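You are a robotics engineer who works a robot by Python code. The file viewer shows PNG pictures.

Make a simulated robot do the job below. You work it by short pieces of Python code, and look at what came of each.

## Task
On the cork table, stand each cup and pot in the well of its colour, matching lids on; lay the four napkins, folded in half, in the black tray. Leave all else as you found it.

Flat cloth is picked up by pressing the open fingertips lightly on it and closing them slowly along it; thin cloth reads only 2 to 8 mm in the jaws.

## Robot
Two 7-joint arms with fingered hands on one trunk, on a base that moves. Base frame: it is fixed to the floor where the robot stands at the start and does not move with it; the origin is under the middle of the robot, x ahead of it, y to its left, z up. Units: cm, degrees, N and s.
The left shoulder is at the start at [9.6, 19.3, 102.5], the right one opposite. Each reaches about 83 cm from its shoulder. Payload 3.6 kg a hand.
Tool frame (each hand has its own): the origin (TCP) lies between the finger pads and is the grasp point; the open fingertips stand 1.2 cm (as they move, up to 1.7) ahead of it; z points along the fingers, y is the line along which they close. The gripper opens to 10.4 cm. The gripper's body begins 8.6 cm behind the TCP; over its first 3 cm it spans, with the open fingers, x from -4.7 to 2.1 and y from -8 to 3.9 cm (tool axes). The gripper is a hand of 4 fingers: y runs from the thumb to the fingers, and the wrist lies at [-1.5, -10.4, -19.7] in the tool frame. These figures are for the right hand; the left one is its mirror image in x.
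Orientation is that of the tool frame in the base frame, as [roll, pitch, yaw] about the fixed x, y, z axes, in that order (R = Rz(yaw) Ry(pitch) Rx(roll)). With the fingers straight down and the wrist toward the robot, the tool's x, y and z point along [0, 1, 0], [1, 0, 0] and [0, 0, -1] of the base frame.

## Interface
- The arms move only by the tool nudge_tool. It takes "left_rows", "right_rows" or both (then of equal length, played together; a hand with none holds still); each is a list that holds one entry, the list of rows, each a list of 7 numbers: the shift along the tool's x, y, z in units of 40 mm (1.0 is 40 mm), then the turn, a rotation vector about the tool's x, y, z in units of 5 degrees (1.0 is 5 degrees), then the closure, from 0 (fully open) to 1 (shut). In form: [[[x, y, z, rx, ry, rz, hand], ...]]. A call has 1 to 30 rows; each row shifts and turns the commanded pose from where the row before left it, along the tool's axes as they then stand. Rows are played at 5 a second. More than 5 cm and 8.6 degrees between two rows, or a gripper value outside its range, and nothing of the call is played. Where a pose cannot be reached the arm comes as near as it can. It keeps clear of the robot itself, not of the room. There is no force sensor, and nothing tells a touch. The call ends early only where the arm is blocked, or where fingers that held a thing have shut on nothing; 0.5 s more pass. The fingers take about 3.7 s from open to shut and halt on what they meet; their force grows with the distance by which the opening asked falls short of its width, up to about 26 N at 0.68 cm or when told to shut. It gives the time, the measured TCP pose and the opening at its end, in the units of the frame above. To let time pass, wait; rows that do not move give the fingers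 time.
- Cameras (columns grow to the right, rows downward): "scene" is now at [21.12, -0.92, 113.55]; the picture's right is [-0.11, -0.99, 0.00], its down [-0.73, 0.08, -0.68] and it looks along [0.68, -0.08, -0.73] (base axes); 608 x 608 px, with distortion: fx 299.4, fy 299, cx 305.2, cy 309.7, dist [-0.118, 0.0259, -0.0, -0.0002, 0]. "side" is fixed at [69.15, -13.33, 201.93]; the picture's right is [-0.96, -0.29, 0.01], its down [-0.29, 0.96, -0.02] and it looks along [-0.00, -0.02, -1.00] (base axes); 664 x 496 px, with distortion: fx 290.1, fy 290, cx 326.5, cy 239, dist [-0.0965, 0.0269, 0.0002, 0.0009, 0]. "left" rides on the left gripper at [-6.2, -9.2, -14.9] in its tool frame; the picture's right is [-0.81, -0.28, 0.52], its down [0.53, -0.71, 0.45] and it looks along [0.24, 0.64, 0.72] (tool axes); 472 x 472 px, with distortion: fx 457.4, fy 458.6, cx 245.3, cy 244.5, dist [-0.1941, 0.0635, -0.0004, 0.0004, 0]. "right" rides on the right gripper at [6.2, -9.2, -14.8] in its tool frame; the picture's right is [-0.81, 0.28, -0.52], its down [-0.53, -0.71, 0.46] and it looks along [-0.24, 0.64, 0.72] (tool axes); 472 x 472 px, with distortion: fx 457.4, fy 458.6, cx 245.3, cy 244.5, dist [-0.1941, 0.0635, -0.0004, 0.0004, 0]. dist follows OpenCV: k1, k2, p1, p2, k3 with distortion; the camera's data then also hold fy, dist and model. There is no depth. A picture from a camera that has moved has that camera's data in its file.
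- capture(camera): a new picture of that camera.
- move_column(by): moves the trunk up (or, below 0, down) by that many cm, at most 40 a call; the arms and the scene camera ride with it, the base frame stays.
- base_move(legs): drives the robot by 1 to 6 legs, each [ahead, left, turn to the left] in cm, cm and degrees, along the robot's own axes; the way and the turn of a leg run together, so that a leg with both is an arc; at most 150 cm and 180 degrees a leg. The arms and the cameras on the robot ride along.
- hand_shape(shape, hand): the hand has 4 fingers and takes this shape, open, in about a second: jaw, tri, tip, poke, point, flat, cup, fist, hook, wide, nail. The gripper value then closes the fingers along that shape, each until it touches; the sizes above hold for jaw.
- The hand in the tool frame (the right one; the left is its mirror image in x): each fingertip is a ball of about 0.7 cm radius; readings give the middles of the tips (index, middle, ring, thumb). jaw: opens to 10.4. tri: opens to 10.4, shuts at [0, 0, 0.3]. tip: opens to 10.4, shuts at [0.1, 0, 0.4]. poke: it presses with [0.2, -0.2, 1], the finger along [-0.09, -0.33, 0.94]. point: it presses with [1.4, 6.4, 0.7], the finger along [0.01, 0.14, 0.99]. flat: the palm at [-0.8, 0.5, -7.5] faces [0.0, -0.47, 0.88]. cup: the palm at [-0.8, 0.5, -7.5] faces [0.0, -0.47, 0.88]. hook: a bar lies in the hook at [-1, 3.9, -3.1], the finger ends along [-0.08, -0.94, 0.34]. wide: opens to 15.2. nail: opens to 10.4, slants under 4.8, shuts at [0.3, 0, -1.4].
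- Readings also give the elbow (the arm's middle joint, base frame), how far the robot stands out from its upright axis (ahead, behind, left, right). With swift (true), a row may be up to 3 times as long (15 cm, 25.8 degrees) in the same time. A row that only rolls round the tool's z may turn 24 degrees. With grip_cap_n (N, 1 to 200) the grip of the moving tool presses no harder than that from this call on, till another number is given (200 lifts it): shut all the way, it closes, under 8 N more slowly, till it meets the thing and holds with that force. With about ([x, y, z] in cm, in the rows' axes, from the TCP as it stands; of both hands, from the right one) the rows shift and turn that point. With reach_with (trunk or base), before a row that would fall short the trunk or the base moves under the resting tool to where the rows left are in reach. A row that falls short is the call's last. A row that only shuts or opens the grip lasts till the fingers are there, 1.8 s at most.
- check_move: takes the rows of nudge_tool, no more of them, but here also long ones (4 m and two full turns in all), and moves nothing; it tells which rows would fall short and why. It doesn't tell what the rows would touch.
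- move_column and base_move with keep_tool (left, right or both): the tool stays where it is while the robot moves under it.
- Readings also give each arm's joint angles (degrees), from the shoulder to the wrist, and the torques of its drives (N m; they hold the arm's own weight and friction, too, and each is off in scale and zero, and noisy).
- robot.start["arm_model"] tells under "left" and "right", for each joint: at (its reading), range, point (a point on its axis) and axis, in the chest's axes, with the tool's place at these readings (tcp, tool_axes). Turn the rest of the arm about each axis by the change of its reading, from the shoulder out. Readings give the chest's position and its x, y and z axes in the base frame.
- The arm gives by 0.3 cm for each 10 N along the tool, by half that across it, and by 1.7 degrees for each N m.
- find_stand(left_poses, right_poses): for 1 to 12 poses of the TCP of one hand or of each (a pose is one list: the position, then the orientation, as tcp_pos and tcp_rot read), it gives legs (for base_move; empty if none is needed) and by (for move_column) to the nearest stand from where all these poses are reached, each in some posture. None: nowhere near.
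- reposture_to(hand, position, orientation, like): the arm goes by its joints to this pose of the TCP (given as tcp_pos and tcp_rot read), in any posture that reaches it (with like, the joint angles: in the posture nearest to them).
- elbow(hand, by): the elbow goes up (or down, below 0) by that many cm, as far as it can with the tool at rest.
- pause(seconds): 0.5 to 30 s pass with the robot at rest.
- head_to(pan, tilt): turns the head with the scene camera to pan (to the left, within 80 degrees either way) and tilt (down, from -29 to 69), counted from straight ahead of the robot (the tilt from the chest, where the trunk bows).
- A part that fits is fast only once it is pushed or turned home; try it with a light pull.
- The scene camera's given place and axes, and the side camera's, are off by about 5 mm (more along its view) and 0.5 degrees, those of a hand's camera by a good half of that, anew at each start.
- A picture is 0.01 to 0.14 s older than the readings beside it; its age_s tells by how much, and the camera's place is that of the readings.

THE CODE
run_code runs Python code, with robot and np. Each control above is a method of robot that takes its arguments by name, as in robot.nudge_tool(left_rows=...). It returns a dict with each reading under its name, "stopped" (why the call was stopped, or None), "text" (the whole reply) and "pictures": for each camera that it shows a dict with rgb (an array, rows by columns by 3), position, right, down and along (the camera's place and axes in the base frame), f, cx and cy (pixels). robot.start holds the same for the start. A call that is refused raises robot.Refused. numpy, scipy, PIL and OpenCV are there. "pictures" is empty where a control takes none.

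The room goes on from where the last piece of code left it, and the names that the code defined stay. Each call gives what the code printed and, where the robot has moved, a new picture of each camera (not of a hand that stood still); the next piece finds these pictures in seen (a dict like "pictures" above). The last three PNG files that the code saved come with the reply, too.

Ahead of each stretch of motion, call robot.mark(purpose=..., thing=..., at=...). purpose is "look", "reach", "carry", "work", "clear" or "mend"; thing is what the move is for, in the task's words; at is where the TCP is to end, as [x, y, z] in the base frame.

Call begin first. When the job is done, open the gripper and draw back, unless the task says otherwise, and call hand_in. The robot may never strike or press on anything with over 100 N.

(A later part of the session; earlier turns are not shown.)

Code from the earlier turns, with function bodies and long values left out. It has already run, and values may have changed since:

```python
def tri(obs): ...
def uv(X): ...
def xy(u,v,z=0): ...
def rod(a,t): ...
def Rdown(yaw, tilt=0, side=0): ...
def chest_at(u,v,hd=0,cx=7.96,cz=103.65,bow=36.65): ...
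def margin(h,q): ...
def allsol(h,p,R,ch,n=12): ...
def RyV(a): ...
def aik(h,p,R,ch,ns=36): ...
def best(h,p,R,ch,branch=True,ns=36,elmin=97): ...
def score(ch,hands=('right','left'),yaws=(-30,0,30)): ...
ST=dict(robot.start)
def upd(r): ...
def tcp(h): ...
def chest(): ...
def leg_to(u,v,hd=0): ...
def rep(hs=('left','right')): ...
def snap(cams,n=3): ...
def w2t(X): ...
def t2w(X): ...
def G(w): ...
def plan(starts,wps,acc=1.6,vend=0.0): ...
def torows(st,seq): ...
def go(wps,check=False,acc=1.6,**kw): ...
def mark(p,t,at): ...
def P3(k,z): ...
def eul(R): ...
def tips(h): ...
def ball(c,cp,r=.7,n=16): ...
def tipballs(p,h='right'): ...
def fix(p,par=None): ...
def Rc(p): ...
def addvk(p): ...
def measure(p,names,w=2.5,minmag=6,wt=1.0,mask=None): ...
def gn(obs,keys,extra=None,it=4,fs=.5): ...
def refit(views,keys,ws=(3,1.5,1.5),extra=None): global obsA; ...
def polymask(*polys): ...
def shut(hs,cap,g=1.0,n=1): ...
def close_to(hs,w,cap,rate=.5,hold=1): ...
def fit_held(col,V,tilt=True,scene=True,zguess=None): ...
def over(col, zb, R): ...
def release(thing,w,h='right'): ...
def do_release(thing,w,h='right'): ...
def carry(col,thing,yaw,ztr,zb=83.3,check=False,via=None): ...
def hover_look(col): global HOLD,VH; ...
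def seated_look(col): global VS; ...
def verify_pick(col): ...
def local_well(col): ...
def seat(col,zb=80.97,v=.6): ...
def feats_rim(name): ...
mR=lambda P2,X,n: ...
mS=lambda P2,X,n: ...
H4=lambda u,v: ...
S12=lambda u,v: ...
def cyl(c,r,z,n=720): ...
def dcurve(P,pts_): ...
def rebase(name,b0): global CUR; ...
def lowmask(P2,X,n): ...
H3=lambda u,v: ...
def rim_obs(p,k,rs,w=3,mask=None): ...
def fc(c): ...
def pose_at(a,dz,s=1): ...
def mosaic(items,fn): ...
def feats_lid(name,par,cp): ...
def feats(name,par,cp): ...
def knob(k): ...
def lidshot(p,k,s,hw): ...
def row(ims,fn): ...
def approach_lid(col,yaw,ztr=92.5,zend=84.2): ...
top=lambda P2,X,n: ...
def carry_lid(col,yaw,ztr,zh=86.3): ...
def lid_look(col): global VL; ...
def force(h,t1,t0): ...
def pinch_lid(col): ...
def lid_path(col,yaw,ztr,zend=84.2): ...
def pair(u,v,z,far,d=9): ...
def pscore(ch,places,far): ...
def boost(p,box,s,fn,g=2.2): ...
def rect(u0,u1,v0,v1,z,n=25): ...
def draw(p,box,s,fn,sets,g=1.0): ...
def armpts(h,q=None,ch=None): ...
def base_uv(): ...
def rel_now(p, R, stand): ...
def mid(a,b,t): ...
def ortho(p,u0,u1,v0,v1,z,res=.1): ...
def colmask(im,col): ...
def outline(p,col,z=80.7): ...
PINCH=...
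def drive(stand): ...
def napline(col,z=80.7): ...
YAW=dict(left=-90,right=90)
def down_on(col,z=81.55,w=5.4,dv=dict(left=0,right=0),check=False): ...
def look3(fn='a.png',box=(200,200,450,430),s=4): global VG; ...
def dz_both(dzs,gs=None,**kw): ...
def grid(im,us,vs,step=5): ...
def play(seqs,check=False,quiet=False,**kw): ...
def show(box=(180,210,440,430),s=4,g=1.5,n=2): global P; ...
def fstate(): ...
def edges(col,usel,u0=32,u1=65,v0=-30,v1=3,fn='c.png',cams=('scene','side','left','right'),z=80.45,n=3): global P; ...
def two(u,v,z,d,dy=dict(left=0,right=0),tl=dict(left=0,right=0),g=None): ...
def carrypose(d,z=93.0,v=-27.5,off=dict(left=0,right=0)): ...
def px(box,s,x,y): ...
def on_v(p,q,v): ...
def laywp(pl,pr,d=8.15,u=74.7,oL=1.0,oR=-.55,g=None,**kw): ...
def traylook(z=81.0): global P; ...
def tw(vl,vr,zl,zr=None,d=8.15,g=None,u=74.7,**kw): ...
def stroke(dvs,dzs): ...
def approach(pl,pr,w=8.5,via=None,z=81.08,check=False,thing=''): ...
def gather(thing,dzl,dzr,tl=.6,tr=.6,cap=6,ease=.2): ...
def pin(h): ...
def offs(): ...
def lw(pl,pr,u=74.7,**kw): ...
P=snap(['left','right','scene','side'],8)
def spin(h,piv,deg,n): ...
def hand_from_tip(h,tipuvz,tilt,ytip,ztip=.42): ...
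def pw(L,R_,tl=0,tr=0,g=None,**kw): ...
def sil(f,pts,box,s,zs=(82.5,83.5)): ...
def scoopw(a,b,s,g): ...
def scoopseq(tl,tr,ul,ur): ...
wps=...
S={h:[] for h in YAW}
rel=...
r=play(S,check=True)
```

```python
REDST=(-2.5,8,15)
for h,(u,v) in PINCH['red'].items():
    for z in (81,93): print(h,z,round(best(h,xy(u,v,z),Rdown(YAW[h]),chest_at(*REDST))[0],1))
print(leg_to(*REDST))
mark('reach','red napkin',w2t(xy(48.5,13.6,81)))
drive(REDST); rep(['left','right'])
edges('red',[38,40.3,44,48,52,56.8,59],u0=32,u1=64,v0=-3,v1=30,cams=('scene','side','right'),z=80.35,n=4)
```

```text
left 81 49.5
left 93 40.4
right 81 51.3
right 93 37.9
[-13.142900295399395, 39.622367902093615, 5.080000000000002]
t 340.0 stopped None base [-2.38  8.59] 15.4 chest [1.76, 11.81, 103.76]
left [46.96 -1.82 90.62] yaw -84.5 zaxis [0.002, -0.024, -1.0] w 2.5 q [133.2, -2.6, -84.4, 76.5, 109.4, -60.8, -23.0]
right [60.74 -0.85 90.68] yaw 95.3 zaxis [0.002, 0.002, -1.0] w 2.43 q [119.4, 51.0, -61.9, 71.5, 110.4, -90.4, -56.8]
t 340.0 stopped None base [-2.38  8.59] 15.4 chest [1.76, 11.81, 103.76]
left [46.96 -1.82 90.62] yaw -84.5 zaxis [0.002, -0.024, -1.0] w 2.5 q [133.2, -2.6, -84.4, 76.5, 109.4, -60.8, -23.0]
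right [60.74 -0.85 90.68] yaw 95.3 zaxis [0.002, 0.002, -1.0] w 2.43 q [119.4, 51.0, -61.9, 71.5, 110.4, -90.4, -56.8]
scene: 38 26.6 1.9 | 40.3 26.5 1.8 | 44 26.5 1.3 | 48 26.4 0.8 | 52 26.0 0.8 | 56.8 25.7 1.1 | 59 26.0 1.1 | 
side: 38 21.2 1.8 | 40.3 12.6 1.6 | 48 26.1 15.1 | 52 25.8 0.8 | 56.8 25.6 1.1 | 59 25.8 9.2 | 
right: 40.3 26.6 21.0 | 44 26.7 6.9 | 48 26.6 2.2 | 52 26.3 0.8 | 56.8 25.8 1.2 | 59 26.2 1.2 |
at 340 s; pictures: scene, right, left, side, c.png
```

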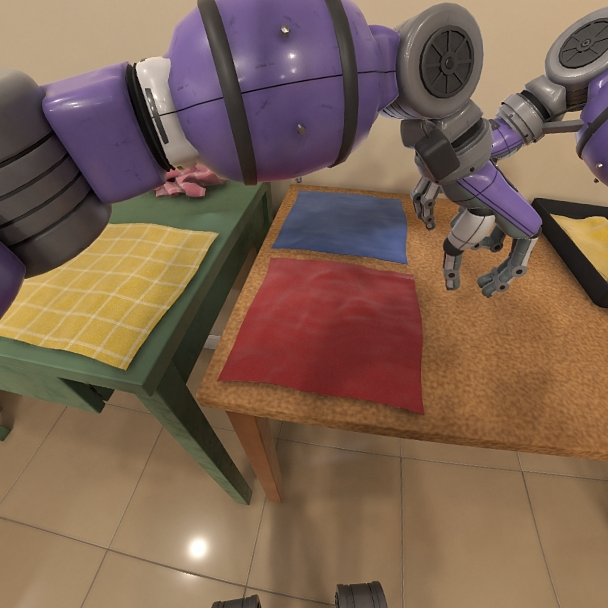

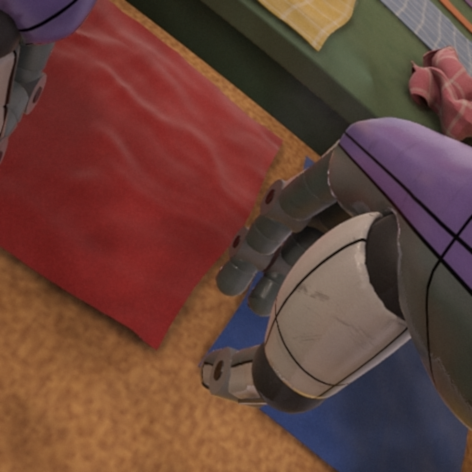

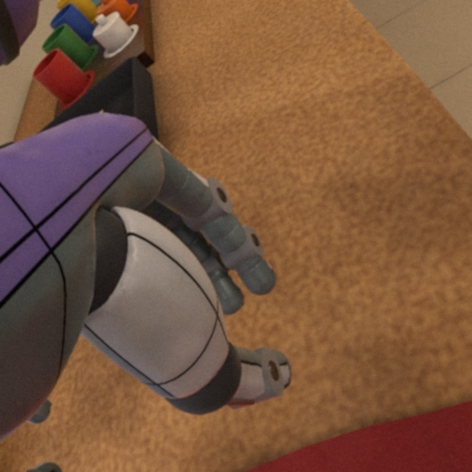

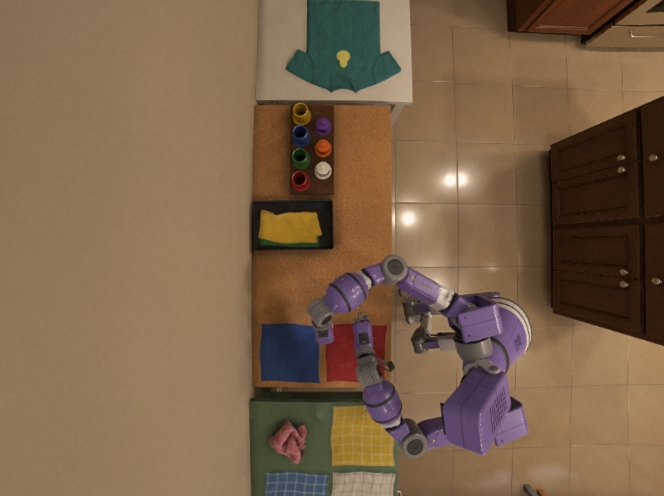

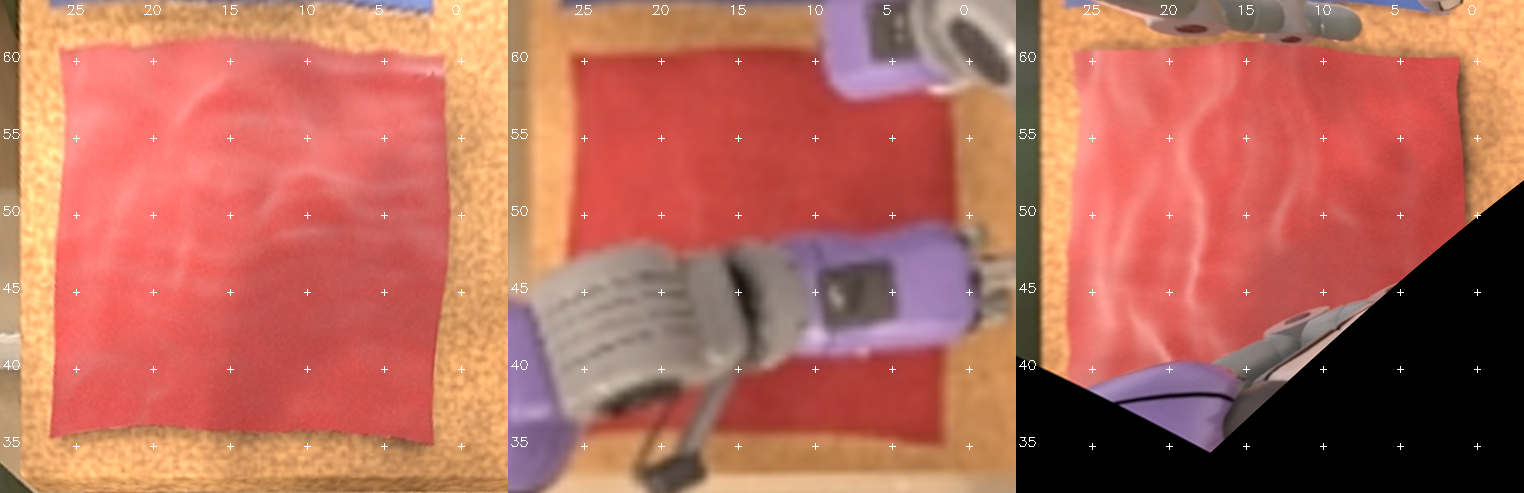

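```python
pl,pr=(39.8,14.17),(57.2,13.47)
via=[dict(left=(w2t(xy(41.5,10,87.5)),Rdown(-90,1),G(7.5)),right=(w2t(xy(58,9.5,87.5)),Rdown(90,.6),G(7.5)),v=1.6,b=3)]
r=approach(pl,pr,via=via,check=True)
if 'every row is in reach' in r['text']:
    approach(pl,pr,via=via,thing='red napkin'); rep(['left','right'])
    for h in YAW: print(h,ST[h+'_fingertips'],[uv(t).round(2) for t in tips(h)])
    show(box=(200,200,460,430))
```

```text
16 rows; every row is in reach
left fingertips at the last pose, as now bent (base frame): [[33.6, 23.1, 80.7], [35.2, 23.6, 80.7], [36.0, 26.6, 86.5], [33.3, 27.1, 80.7]]
right fingertips at the last pose, as now bent (base frame): [[49.3, 31.1, 80.7], [50.9, 31.6, 80.7], [53.3, 29.6, 86.7], [51.3, 27.7, 80.8]]
left rows 16 err [ 0.01 -0.01  0.09] [ 0.2 -0.3  0.2]
right rows 16 err [-0.02 -0.03  0.07] [0.1 0.  0. ]
t 343.7 stopped None base [-2.37  8.56] 15.4 chest [1.75, 11.75, 103.76]
left [39.79 14.11 81.14] yaw -89.8 zaxis [0.005, -0.016, -1.0] w 8.51 q [122.0, 29.1, -88.0, 108.3, 104.5, -57.3, -31.3]
right [57.16 13.37 81.17] yaw 90.0 zaxis [-0.0, 0.012, -1.0] w 8.64 q [110.1, 41.9, -67.7, 85.5, 98.6, -68.9, -36.9]
left [[-0.9, 4.9, 0.41], [0.76, 4.92, 0.39], [2.51, -0.67, -5.44], [-0.03, -5.05, 0.26]] [array([38.94,  9.25, 80.8 ]), array([40.6 ,  9.24, 80.83]), array([42.29, 14.93, 86.58]), array([39.76, 19.2 , 80.8 ])]
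right [[0.95, 4.9, 0.4], [-0.86, 4.92, 0.39], [-2.56, -0.69, -5.55], [-0.02, -5.04, 0.33]] [array([56.23, 18.34, 80.83]), array([58.04, 18.36, 80.84]), array([59.74, 12.68, 86.71]), array([57.21,  8.4 , 80.78])]
at 344 s; pictures: scene, right, left, side, a.png, b.png
```

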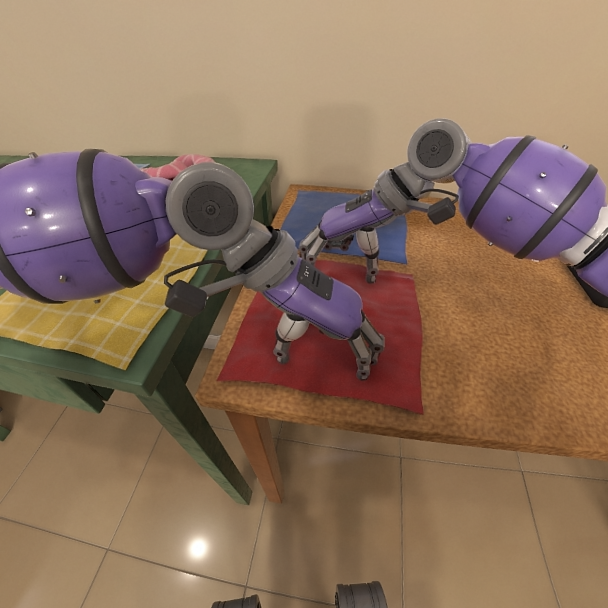

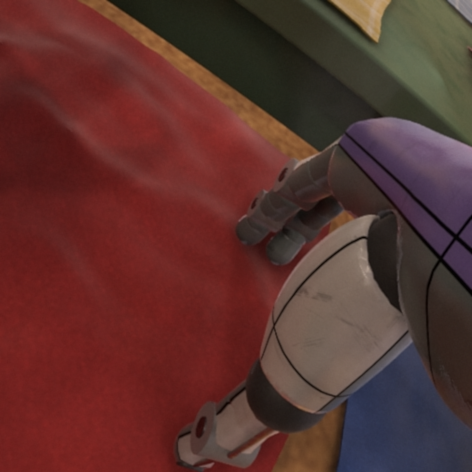

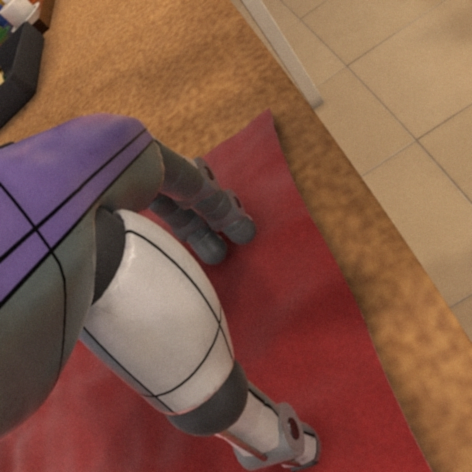

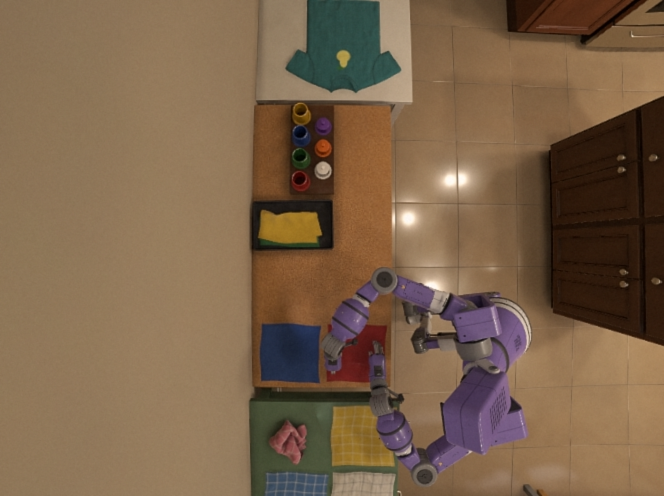

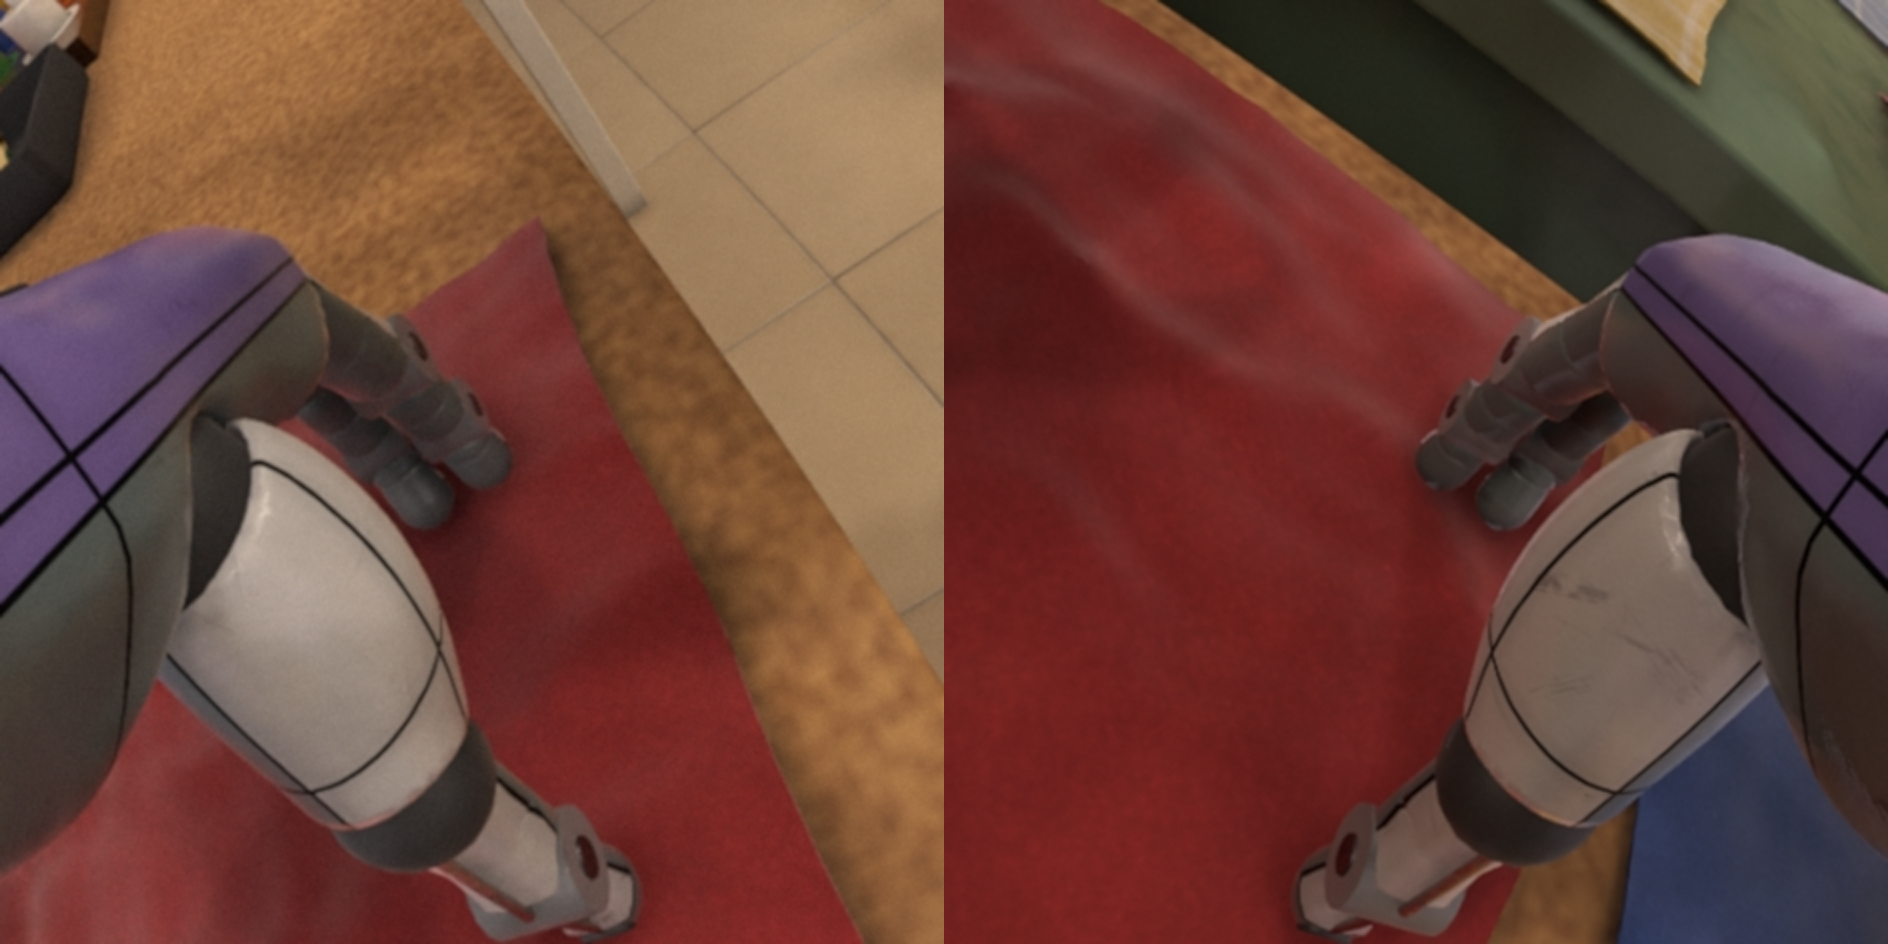

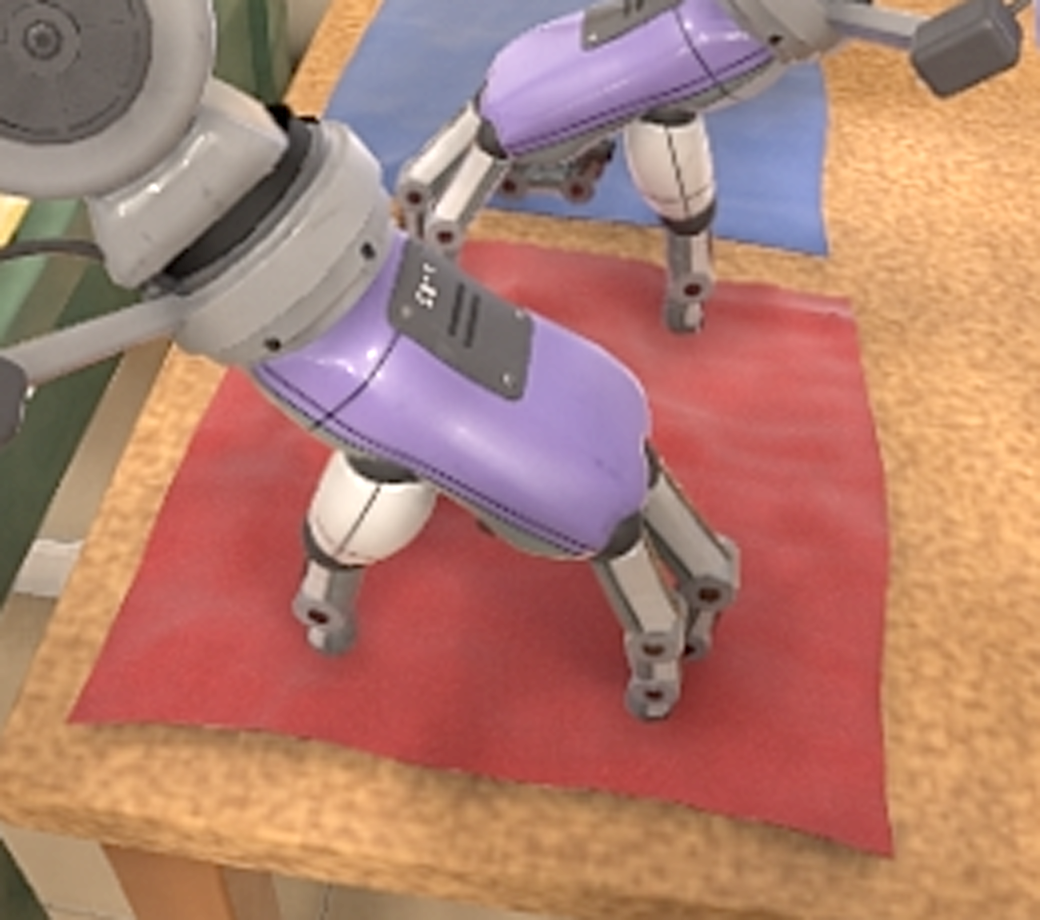

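```python
t0={h:ST[h+'_joint torques'] for h in YAW}
gather('red napkin',-.09,-.13)
print({h:pin(h).round(2) for h in YAW})
edges('red',[37,39.8,44,48,52,57.2,59.5],u0=32,u1=64,v0=-3,v1=30,cams=('scene','side','left','right'),z=80.4,n=3)
show(box=(200,200,460,430))
```

```text
left rows 19 err [ 0.03 -0.19  0.21] [ 0.1 -0.4  0.1]
right rows 19 err [-0.04 -0.02  0.17] [0.2 0.2 0. ]
t 351.8 stopped None base [-2.37  8.56] 15.4 chest [1.72, 11.73, 103.76]
left [39.8  13.92 81.37] yaw -89.9 zaxis [0.007, -0.01, -1.0] w 0.0 q [122.4, 28.7, -88.0, 108.3, 104.4, -57.6, -30.9]
right [57.13 13.39 81.34] yaw 90.0 zaxis [-0.002, 0.014, -1.0] w 0.0 q [110.1, 41.8, -67.6, 85.5, 98.8, -69.0, -36.9]
left [ 1.  -1.7  3.6] [[-0.87, 0.32, 0.42], [0.84, 0.12, 0.57], [2.47, -0.41, -6.55], [0.11, -1.25, 0.43]] [80.95 80.81 87.93 80.93]
right [-2.1  0.6  2.9] [[0.89, -0.06, 0.33], [-0.88, 0.09, 0.24], [-2.52, -0.44, -6.56], [0.0, -1.42, 0.25]] [81.01 81.1  87.89 81.07]
left [array([38.96, 13.65, 80.95]), array([40.67, 13.85, 80.81]), array([42.25, 14.46, 87.93]), array([39.94, 15.22, 80.93])]
right [array([56.27, 13.4 , 81.01]), array([58.04, 13.55, 81.1 ]), array([59.69, 12.92, 87.89]), array([57.16, 12.04, 81.07])]
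{'left': array([39.88, 14.49, 80.9 ]), 'right': array([57.15, 12.76, 81.06])}
scene: 37 22.2 6.8 | 39.8 22.1 6.5 | 44 22.0 5.8 | 48 21.9 5.3 | 52 9.1 5.2 | 57.2 13.0 5.2 | 59.5 16.8 5.3 | 
side: 37 13.7 6.8 | 39.8 12.0 6.6 | 44 21.8 5.7 | 48 21.7 6.3 | 52 21.3 7.7 | 
left: 37 21.3 6.8 | 39.8 20.0 12.4 | 44 18.4 14.7 | 48 16.9 10.8 | 52 15.6 8.9 | 57.2 13.9 11.2 | 59.5 0.5 0.5 | 
right: 39.8 23.8 23.7 | 44 22.1 16.8 | 48 22.1 11.1 | 52 21.8 5.0 | 57.2 20.9 7.3 | 59.5 12.1 8.3 |
at 352 s; pictures: scene, right, left, side, a.png, b.png
```

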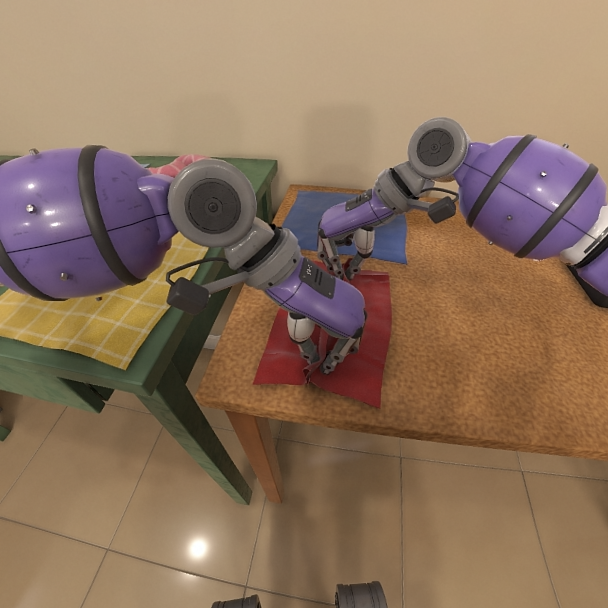

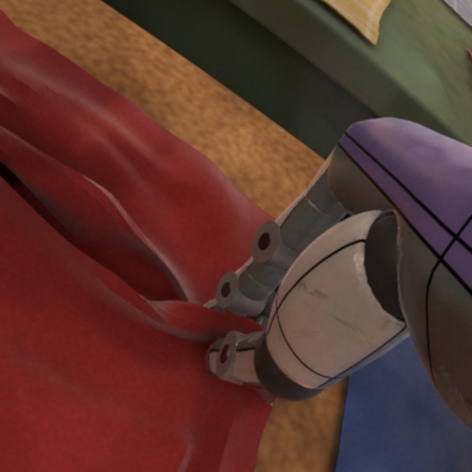

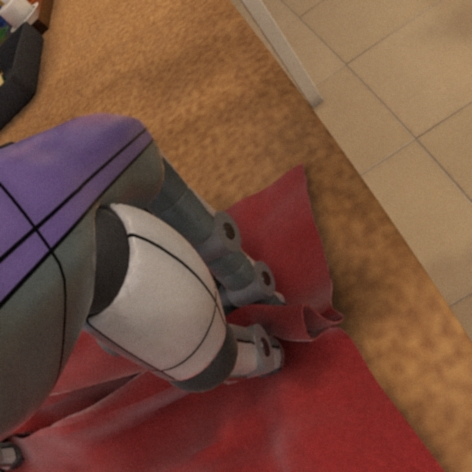

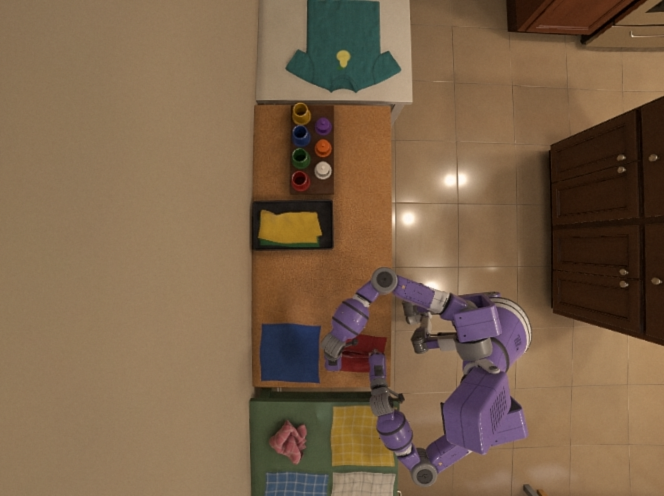

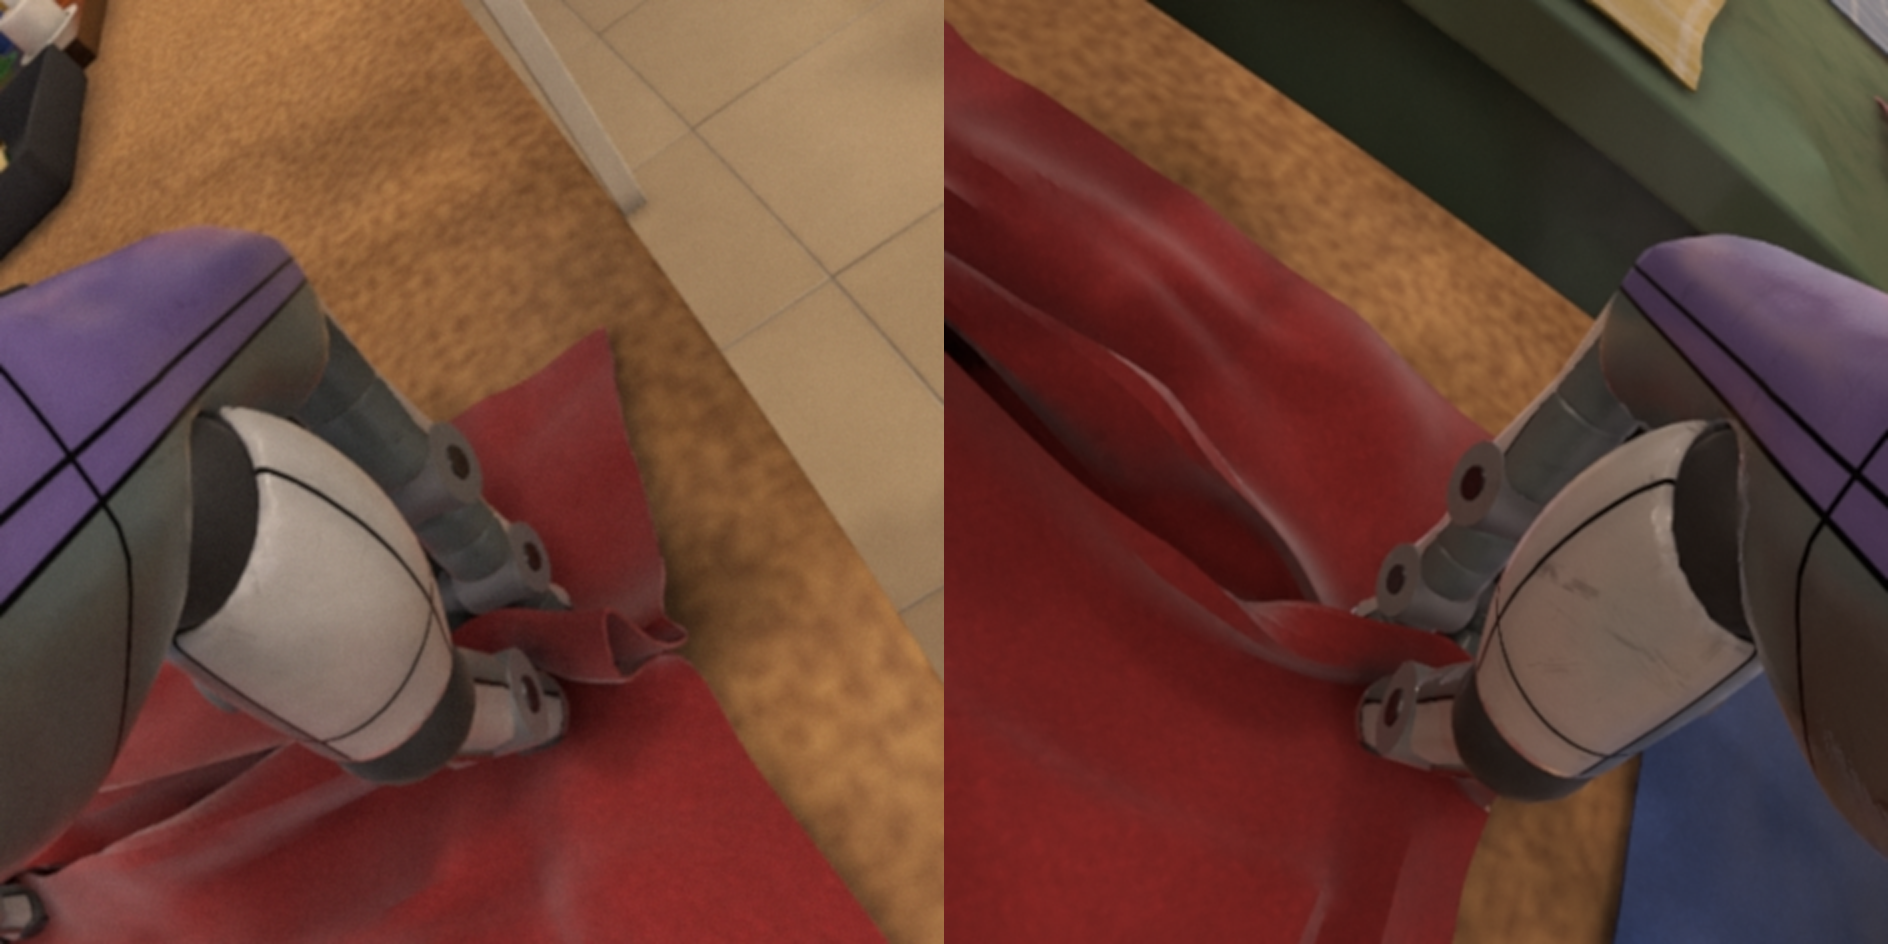

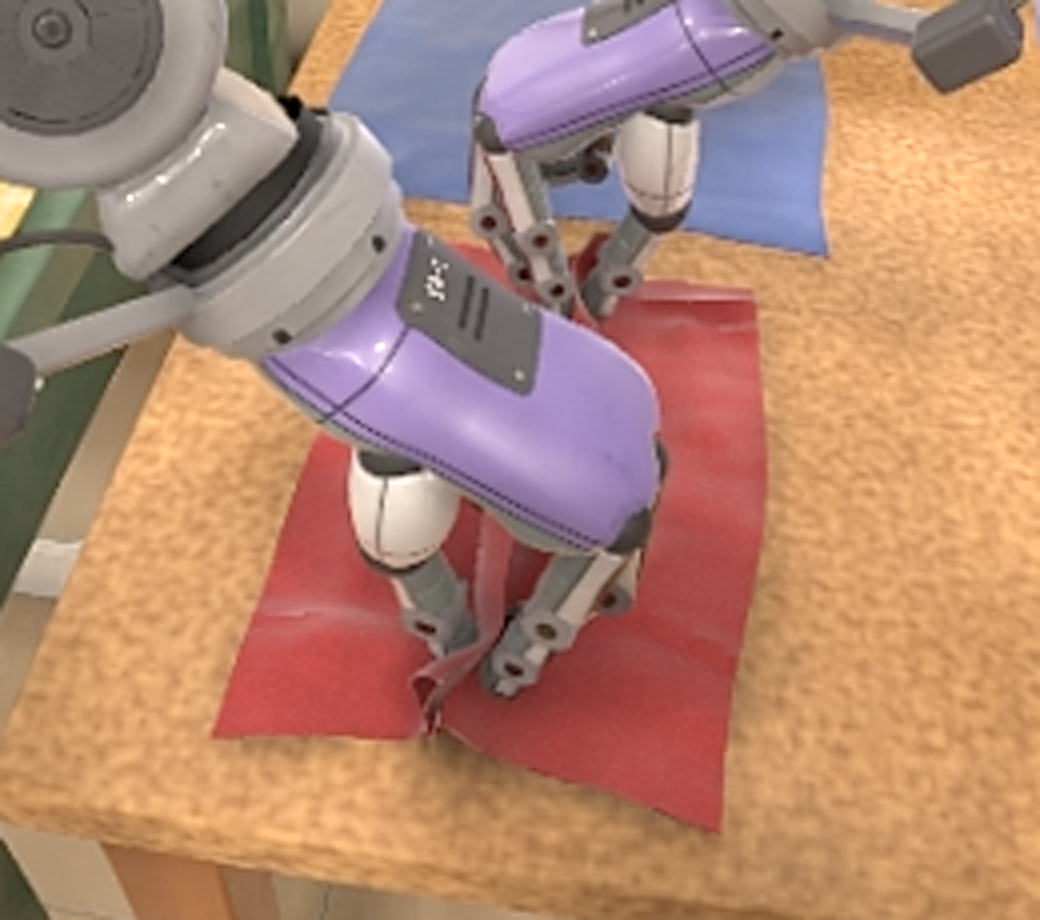

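```python
TRAY2=(19,-31,10)
for h,u in (('left',66.6),('right',83.9)):
    print(h,[round(best(h,xy(u,v,z),Rdown(YAW[h],t*(1 if h=='left' else -1)),chest_at(*TRAY2))[0],1) for v,z,t in ((-44,96.5,0),(-46,93,0),(-38,85,15),(-34,87,8))])
OFF={h:np.linalg.solve(tcp(h)[1],w2t(xy(*pin(h)))-tcp(h)[0]) for h in YAW}; print(OFF)
def carry(L,R_,stand,**kw):
    T=pw(L,R_); return dict({h:(*rel_now(T[h][0],T[h][1],stand),None) for h in YAW},**kw)
c=carry((66.6,-45,96.3),(83.85,-45,96.3),TRAY2,v=2.2)
print([uv(t2w(c[h][0])).round(1) for h in YAW])
wps=[pw((39.88,14.45,83.5),(57.15,12.8,83.6),v=.9,b=1),pw((39.88,14.3,92.5),(57.13,13.0,92.5),v=1.6,b=2.5),c]
r=go(wps,check=True)
if 'every row is in reach' in r['text']:
    mark('carry','red napkin',w2t(xy(75.2,-45,96.3)))
    go(wps,grip_cap_n=6); rep(['left','right']); print({h:pin(h).round(2) for h in YAW},{h:ST[h+'_fingertips'] for h in YAW})
    show(box=(300,150,560,400))
```

```text
left [np.float64(22.9), np.float64(20.0), np.float64(42.2), np.float64(44.7)]
right [np.float64(26.6), np.float64(28.8), np.float64(36.4), np.float64(35.9)]
{'left': array([ 0.05, -0.51,  0.46]), 'right': array([ 0.  , -0.7 ,  0.27])}
[array([46.3, -1.4, 96.8]), array([63.4,  1.4, 96.6])]
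17 rows; every row is in reach
left fingertips at the last pose, as now bent (base frame): [[43.9, 11.6, 96.3], [45.6, 12.3, 96.2], [46.8, 13.4, 103.2], [44.3, 13.4, 96.3]]
right fingertips at the last pose, as now bent (base frame): [[59.4, 19.5, 96.2], [61.0, 20.4, 96.2], [62.7, 20.5, 103.1], [60.8, 18.6, 96.2]]
left rows 17 err [-0.03 -0.12 -0.05] [-0.1 -0.1 -0.2]
right rows 17 err [ 0.03 -0.05 -0.05] [0.2 0.1 0. ]
t 355.7 stopped None base [-2.37  8.56] 15.4 chest [1.8, 11.78, 103.64]
left [46.25 -1.59 96.71] yaw -84.8 zaxis [0.002, -0.002, -1.0] w 0.0 q [141.7, -3.4, -83.0, 73.5, 116.6, -65.3, -23.0]
right [63.42  1.32 96.52] yaw 95.4 zaxis [-0.0, 0.003, -1.0] w 0.0 q [129.2, 40.7, -62.6, 55.3, 108.7, -97.6, -58.5]
{'left': array([46.3 , -0.98, 96.31]), 'right': array([63.59,  0.77, 96.25])} {'left': [[-0.79, 0.1, 0.43], [0.89, 0.11, 0.5], [2.47, -0.41, -6.55], [0.07, -1.19, 0.33]], 'right': [[0.89, -0.06, 0.33], [-0.88, 0.09, 0.24], [-2.52, -0.44, -6.56], [-0.16, -1.28, 0.26]]}
at 356 s; pictures: scene, right, left, side, a.png, b.png
```

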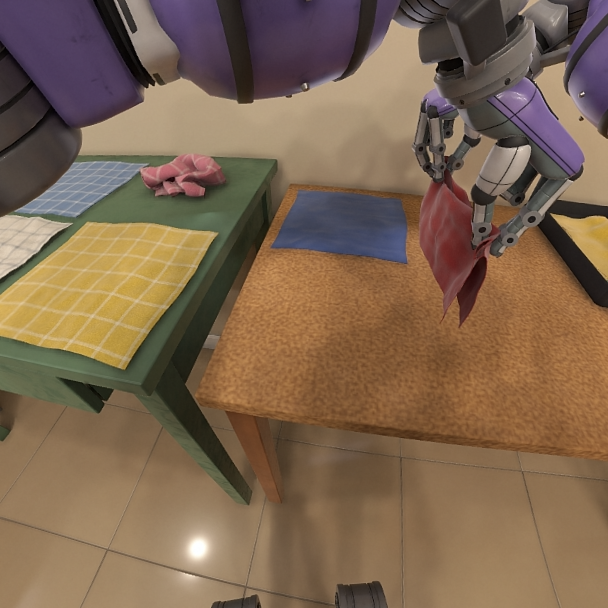

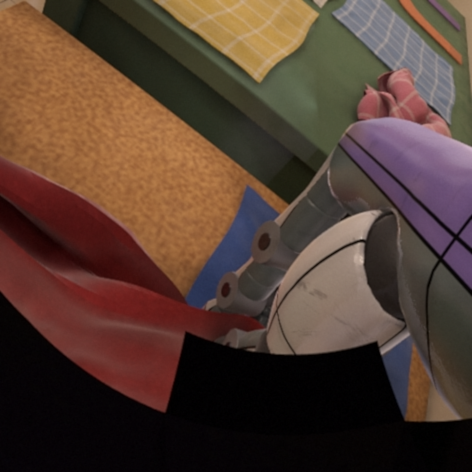

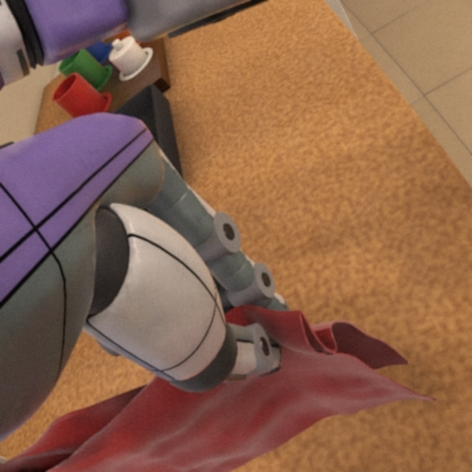

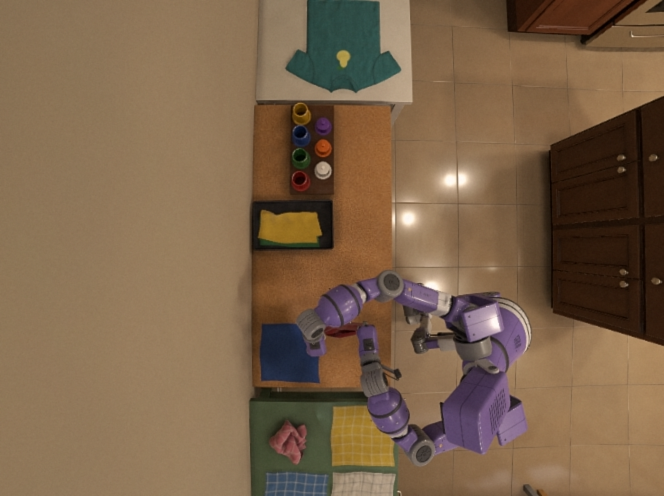

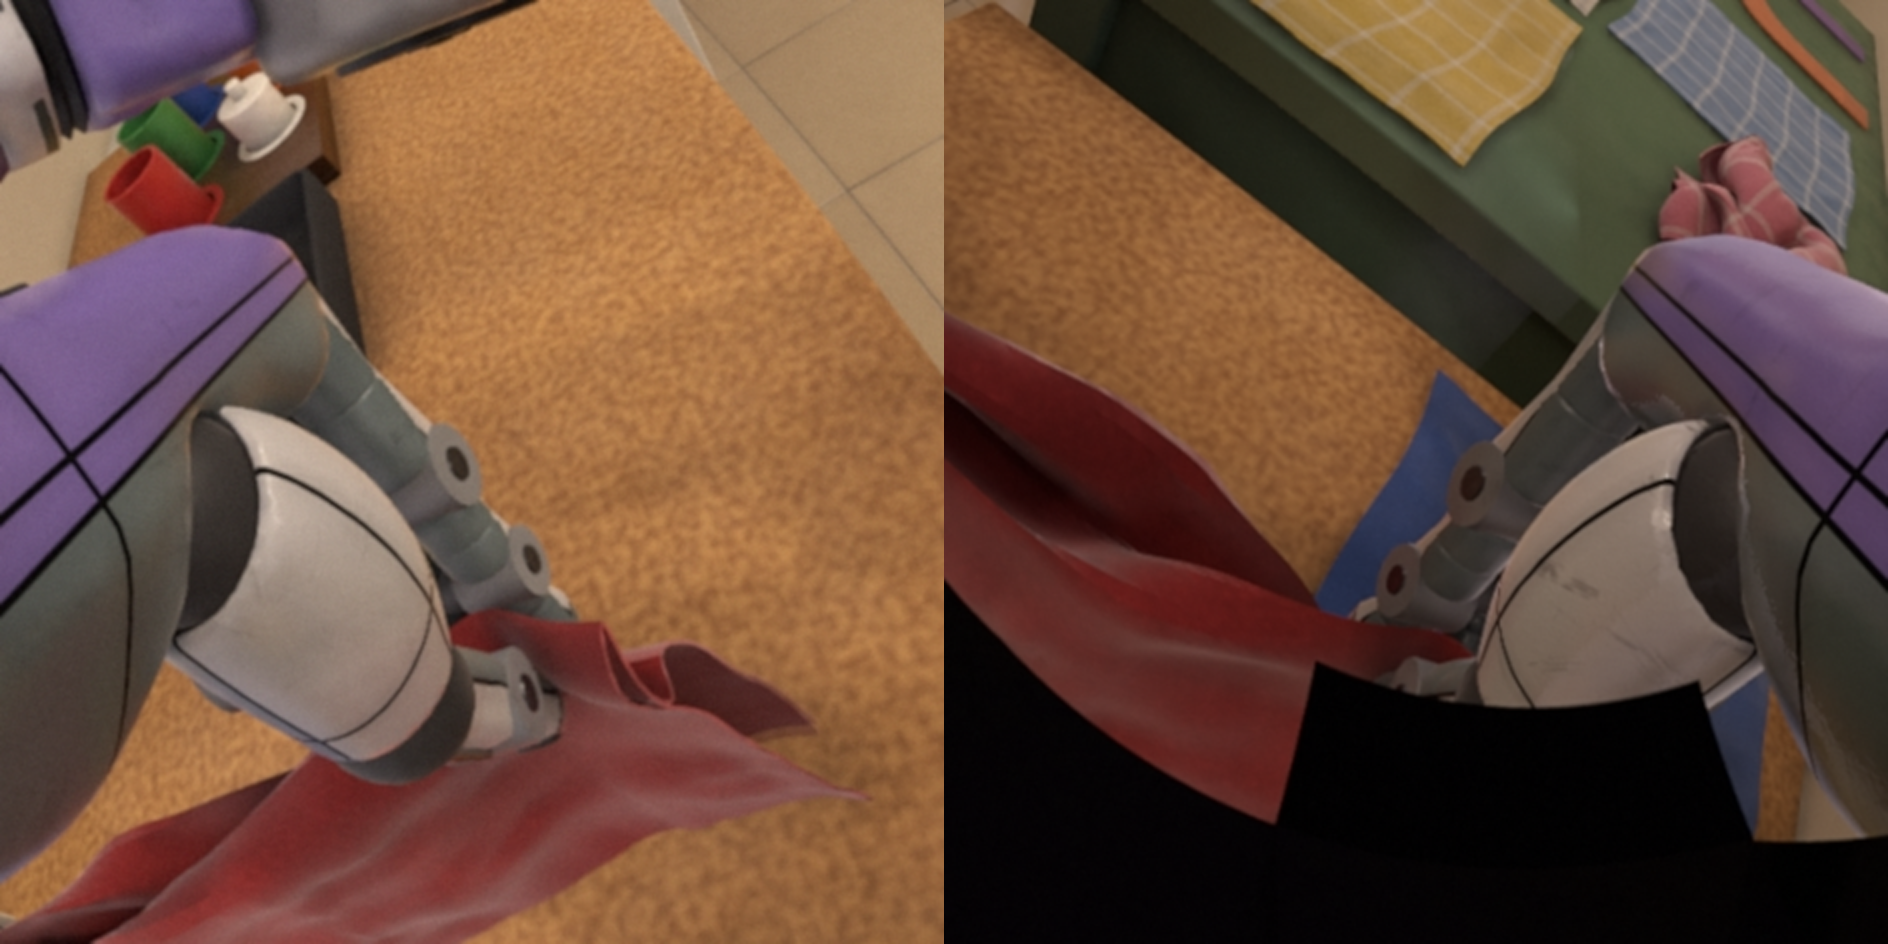

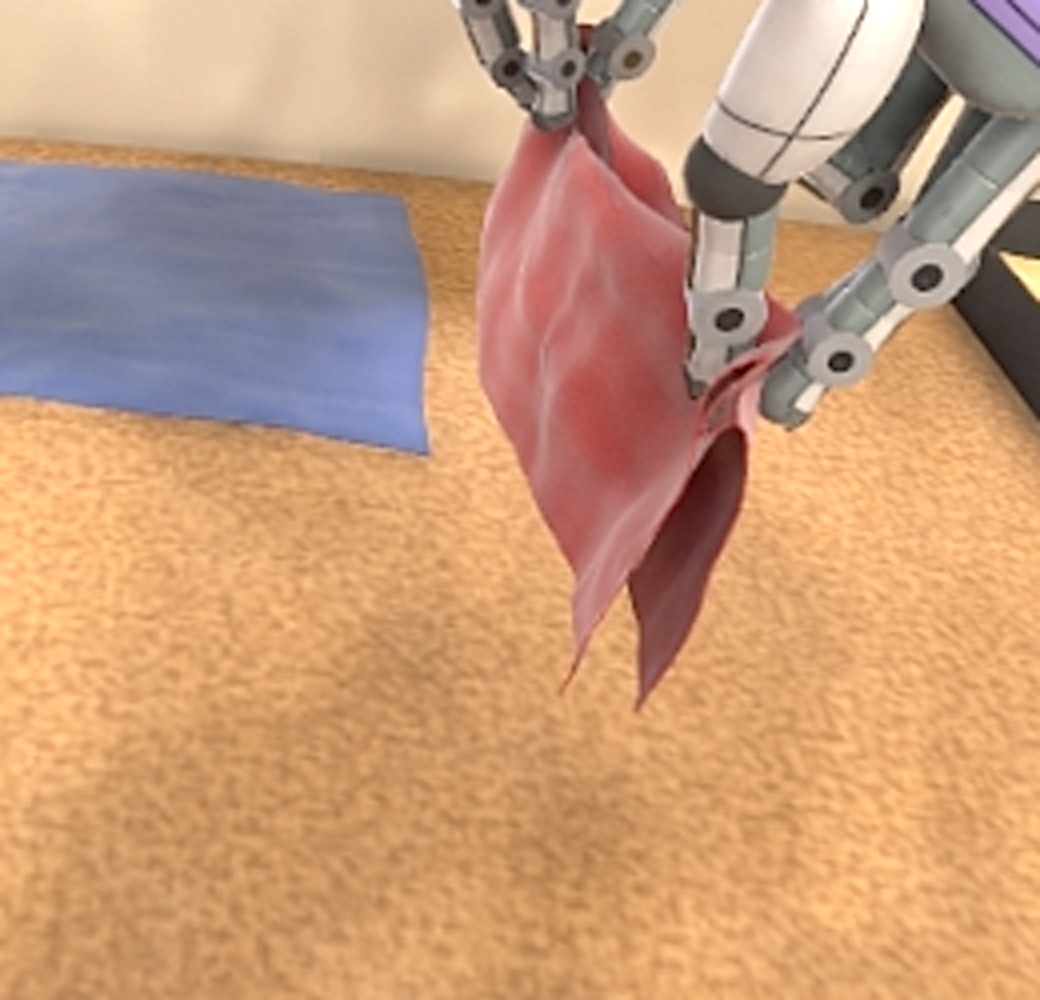

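```python
B=(300,150,560,400); fs,fl=fix(P['scene']),fix(P['left'])
for n,a,b in [('Lc',(562,693),(870,799)),('Rc',(638,712),(815,726))]:
    X,e=tri([(fs,px(B,4,*a)),(fl,px((0,0),2,*b))]); print(n,uv(X).round(2),e)
mark('carry','red napkin',w2t(xy(75.2,-45,96.3)))
drive(TRAY2); print({h:pin(h).round(2) for h in YAW})
show(box=(320,170,560,420))
```

```text
Lc [41.74  1.98 88.82] [array([0.2, 0. ]), array([0.1, 0.3])]
Rc [42.39 -0.61 87.74] [array([-0.2, -0. ]), array([-0.1, -0.4])]
t 360.7 stopped None base [ 17.99 -29.95] 9.6 chest [33.72, -20.06, 103.64]
left [ 66.01 -45.34  96.7 ] yaw -90.4 zaxis [0.003, -0.002, -1.0] w 0.0 q [141.7, -3.3, -83.0, 73.7, 116.5, -65.2, -23.0]
right [ 83.36 -44.14  96.53] yaw 89.7 zaxis [0.0, 0.002, -1.0] w 0.0 q [129.2, 40.7, -62.6, 55.5, 108.6, -97.6, -58.4]
{'left': array([ 66.11, -44.74,  96.3 ]), 'right': array([ 83.47, -44.71,  96.26])}
at 361 s; pictures: scene, right, left, side, a.png, b.png
```

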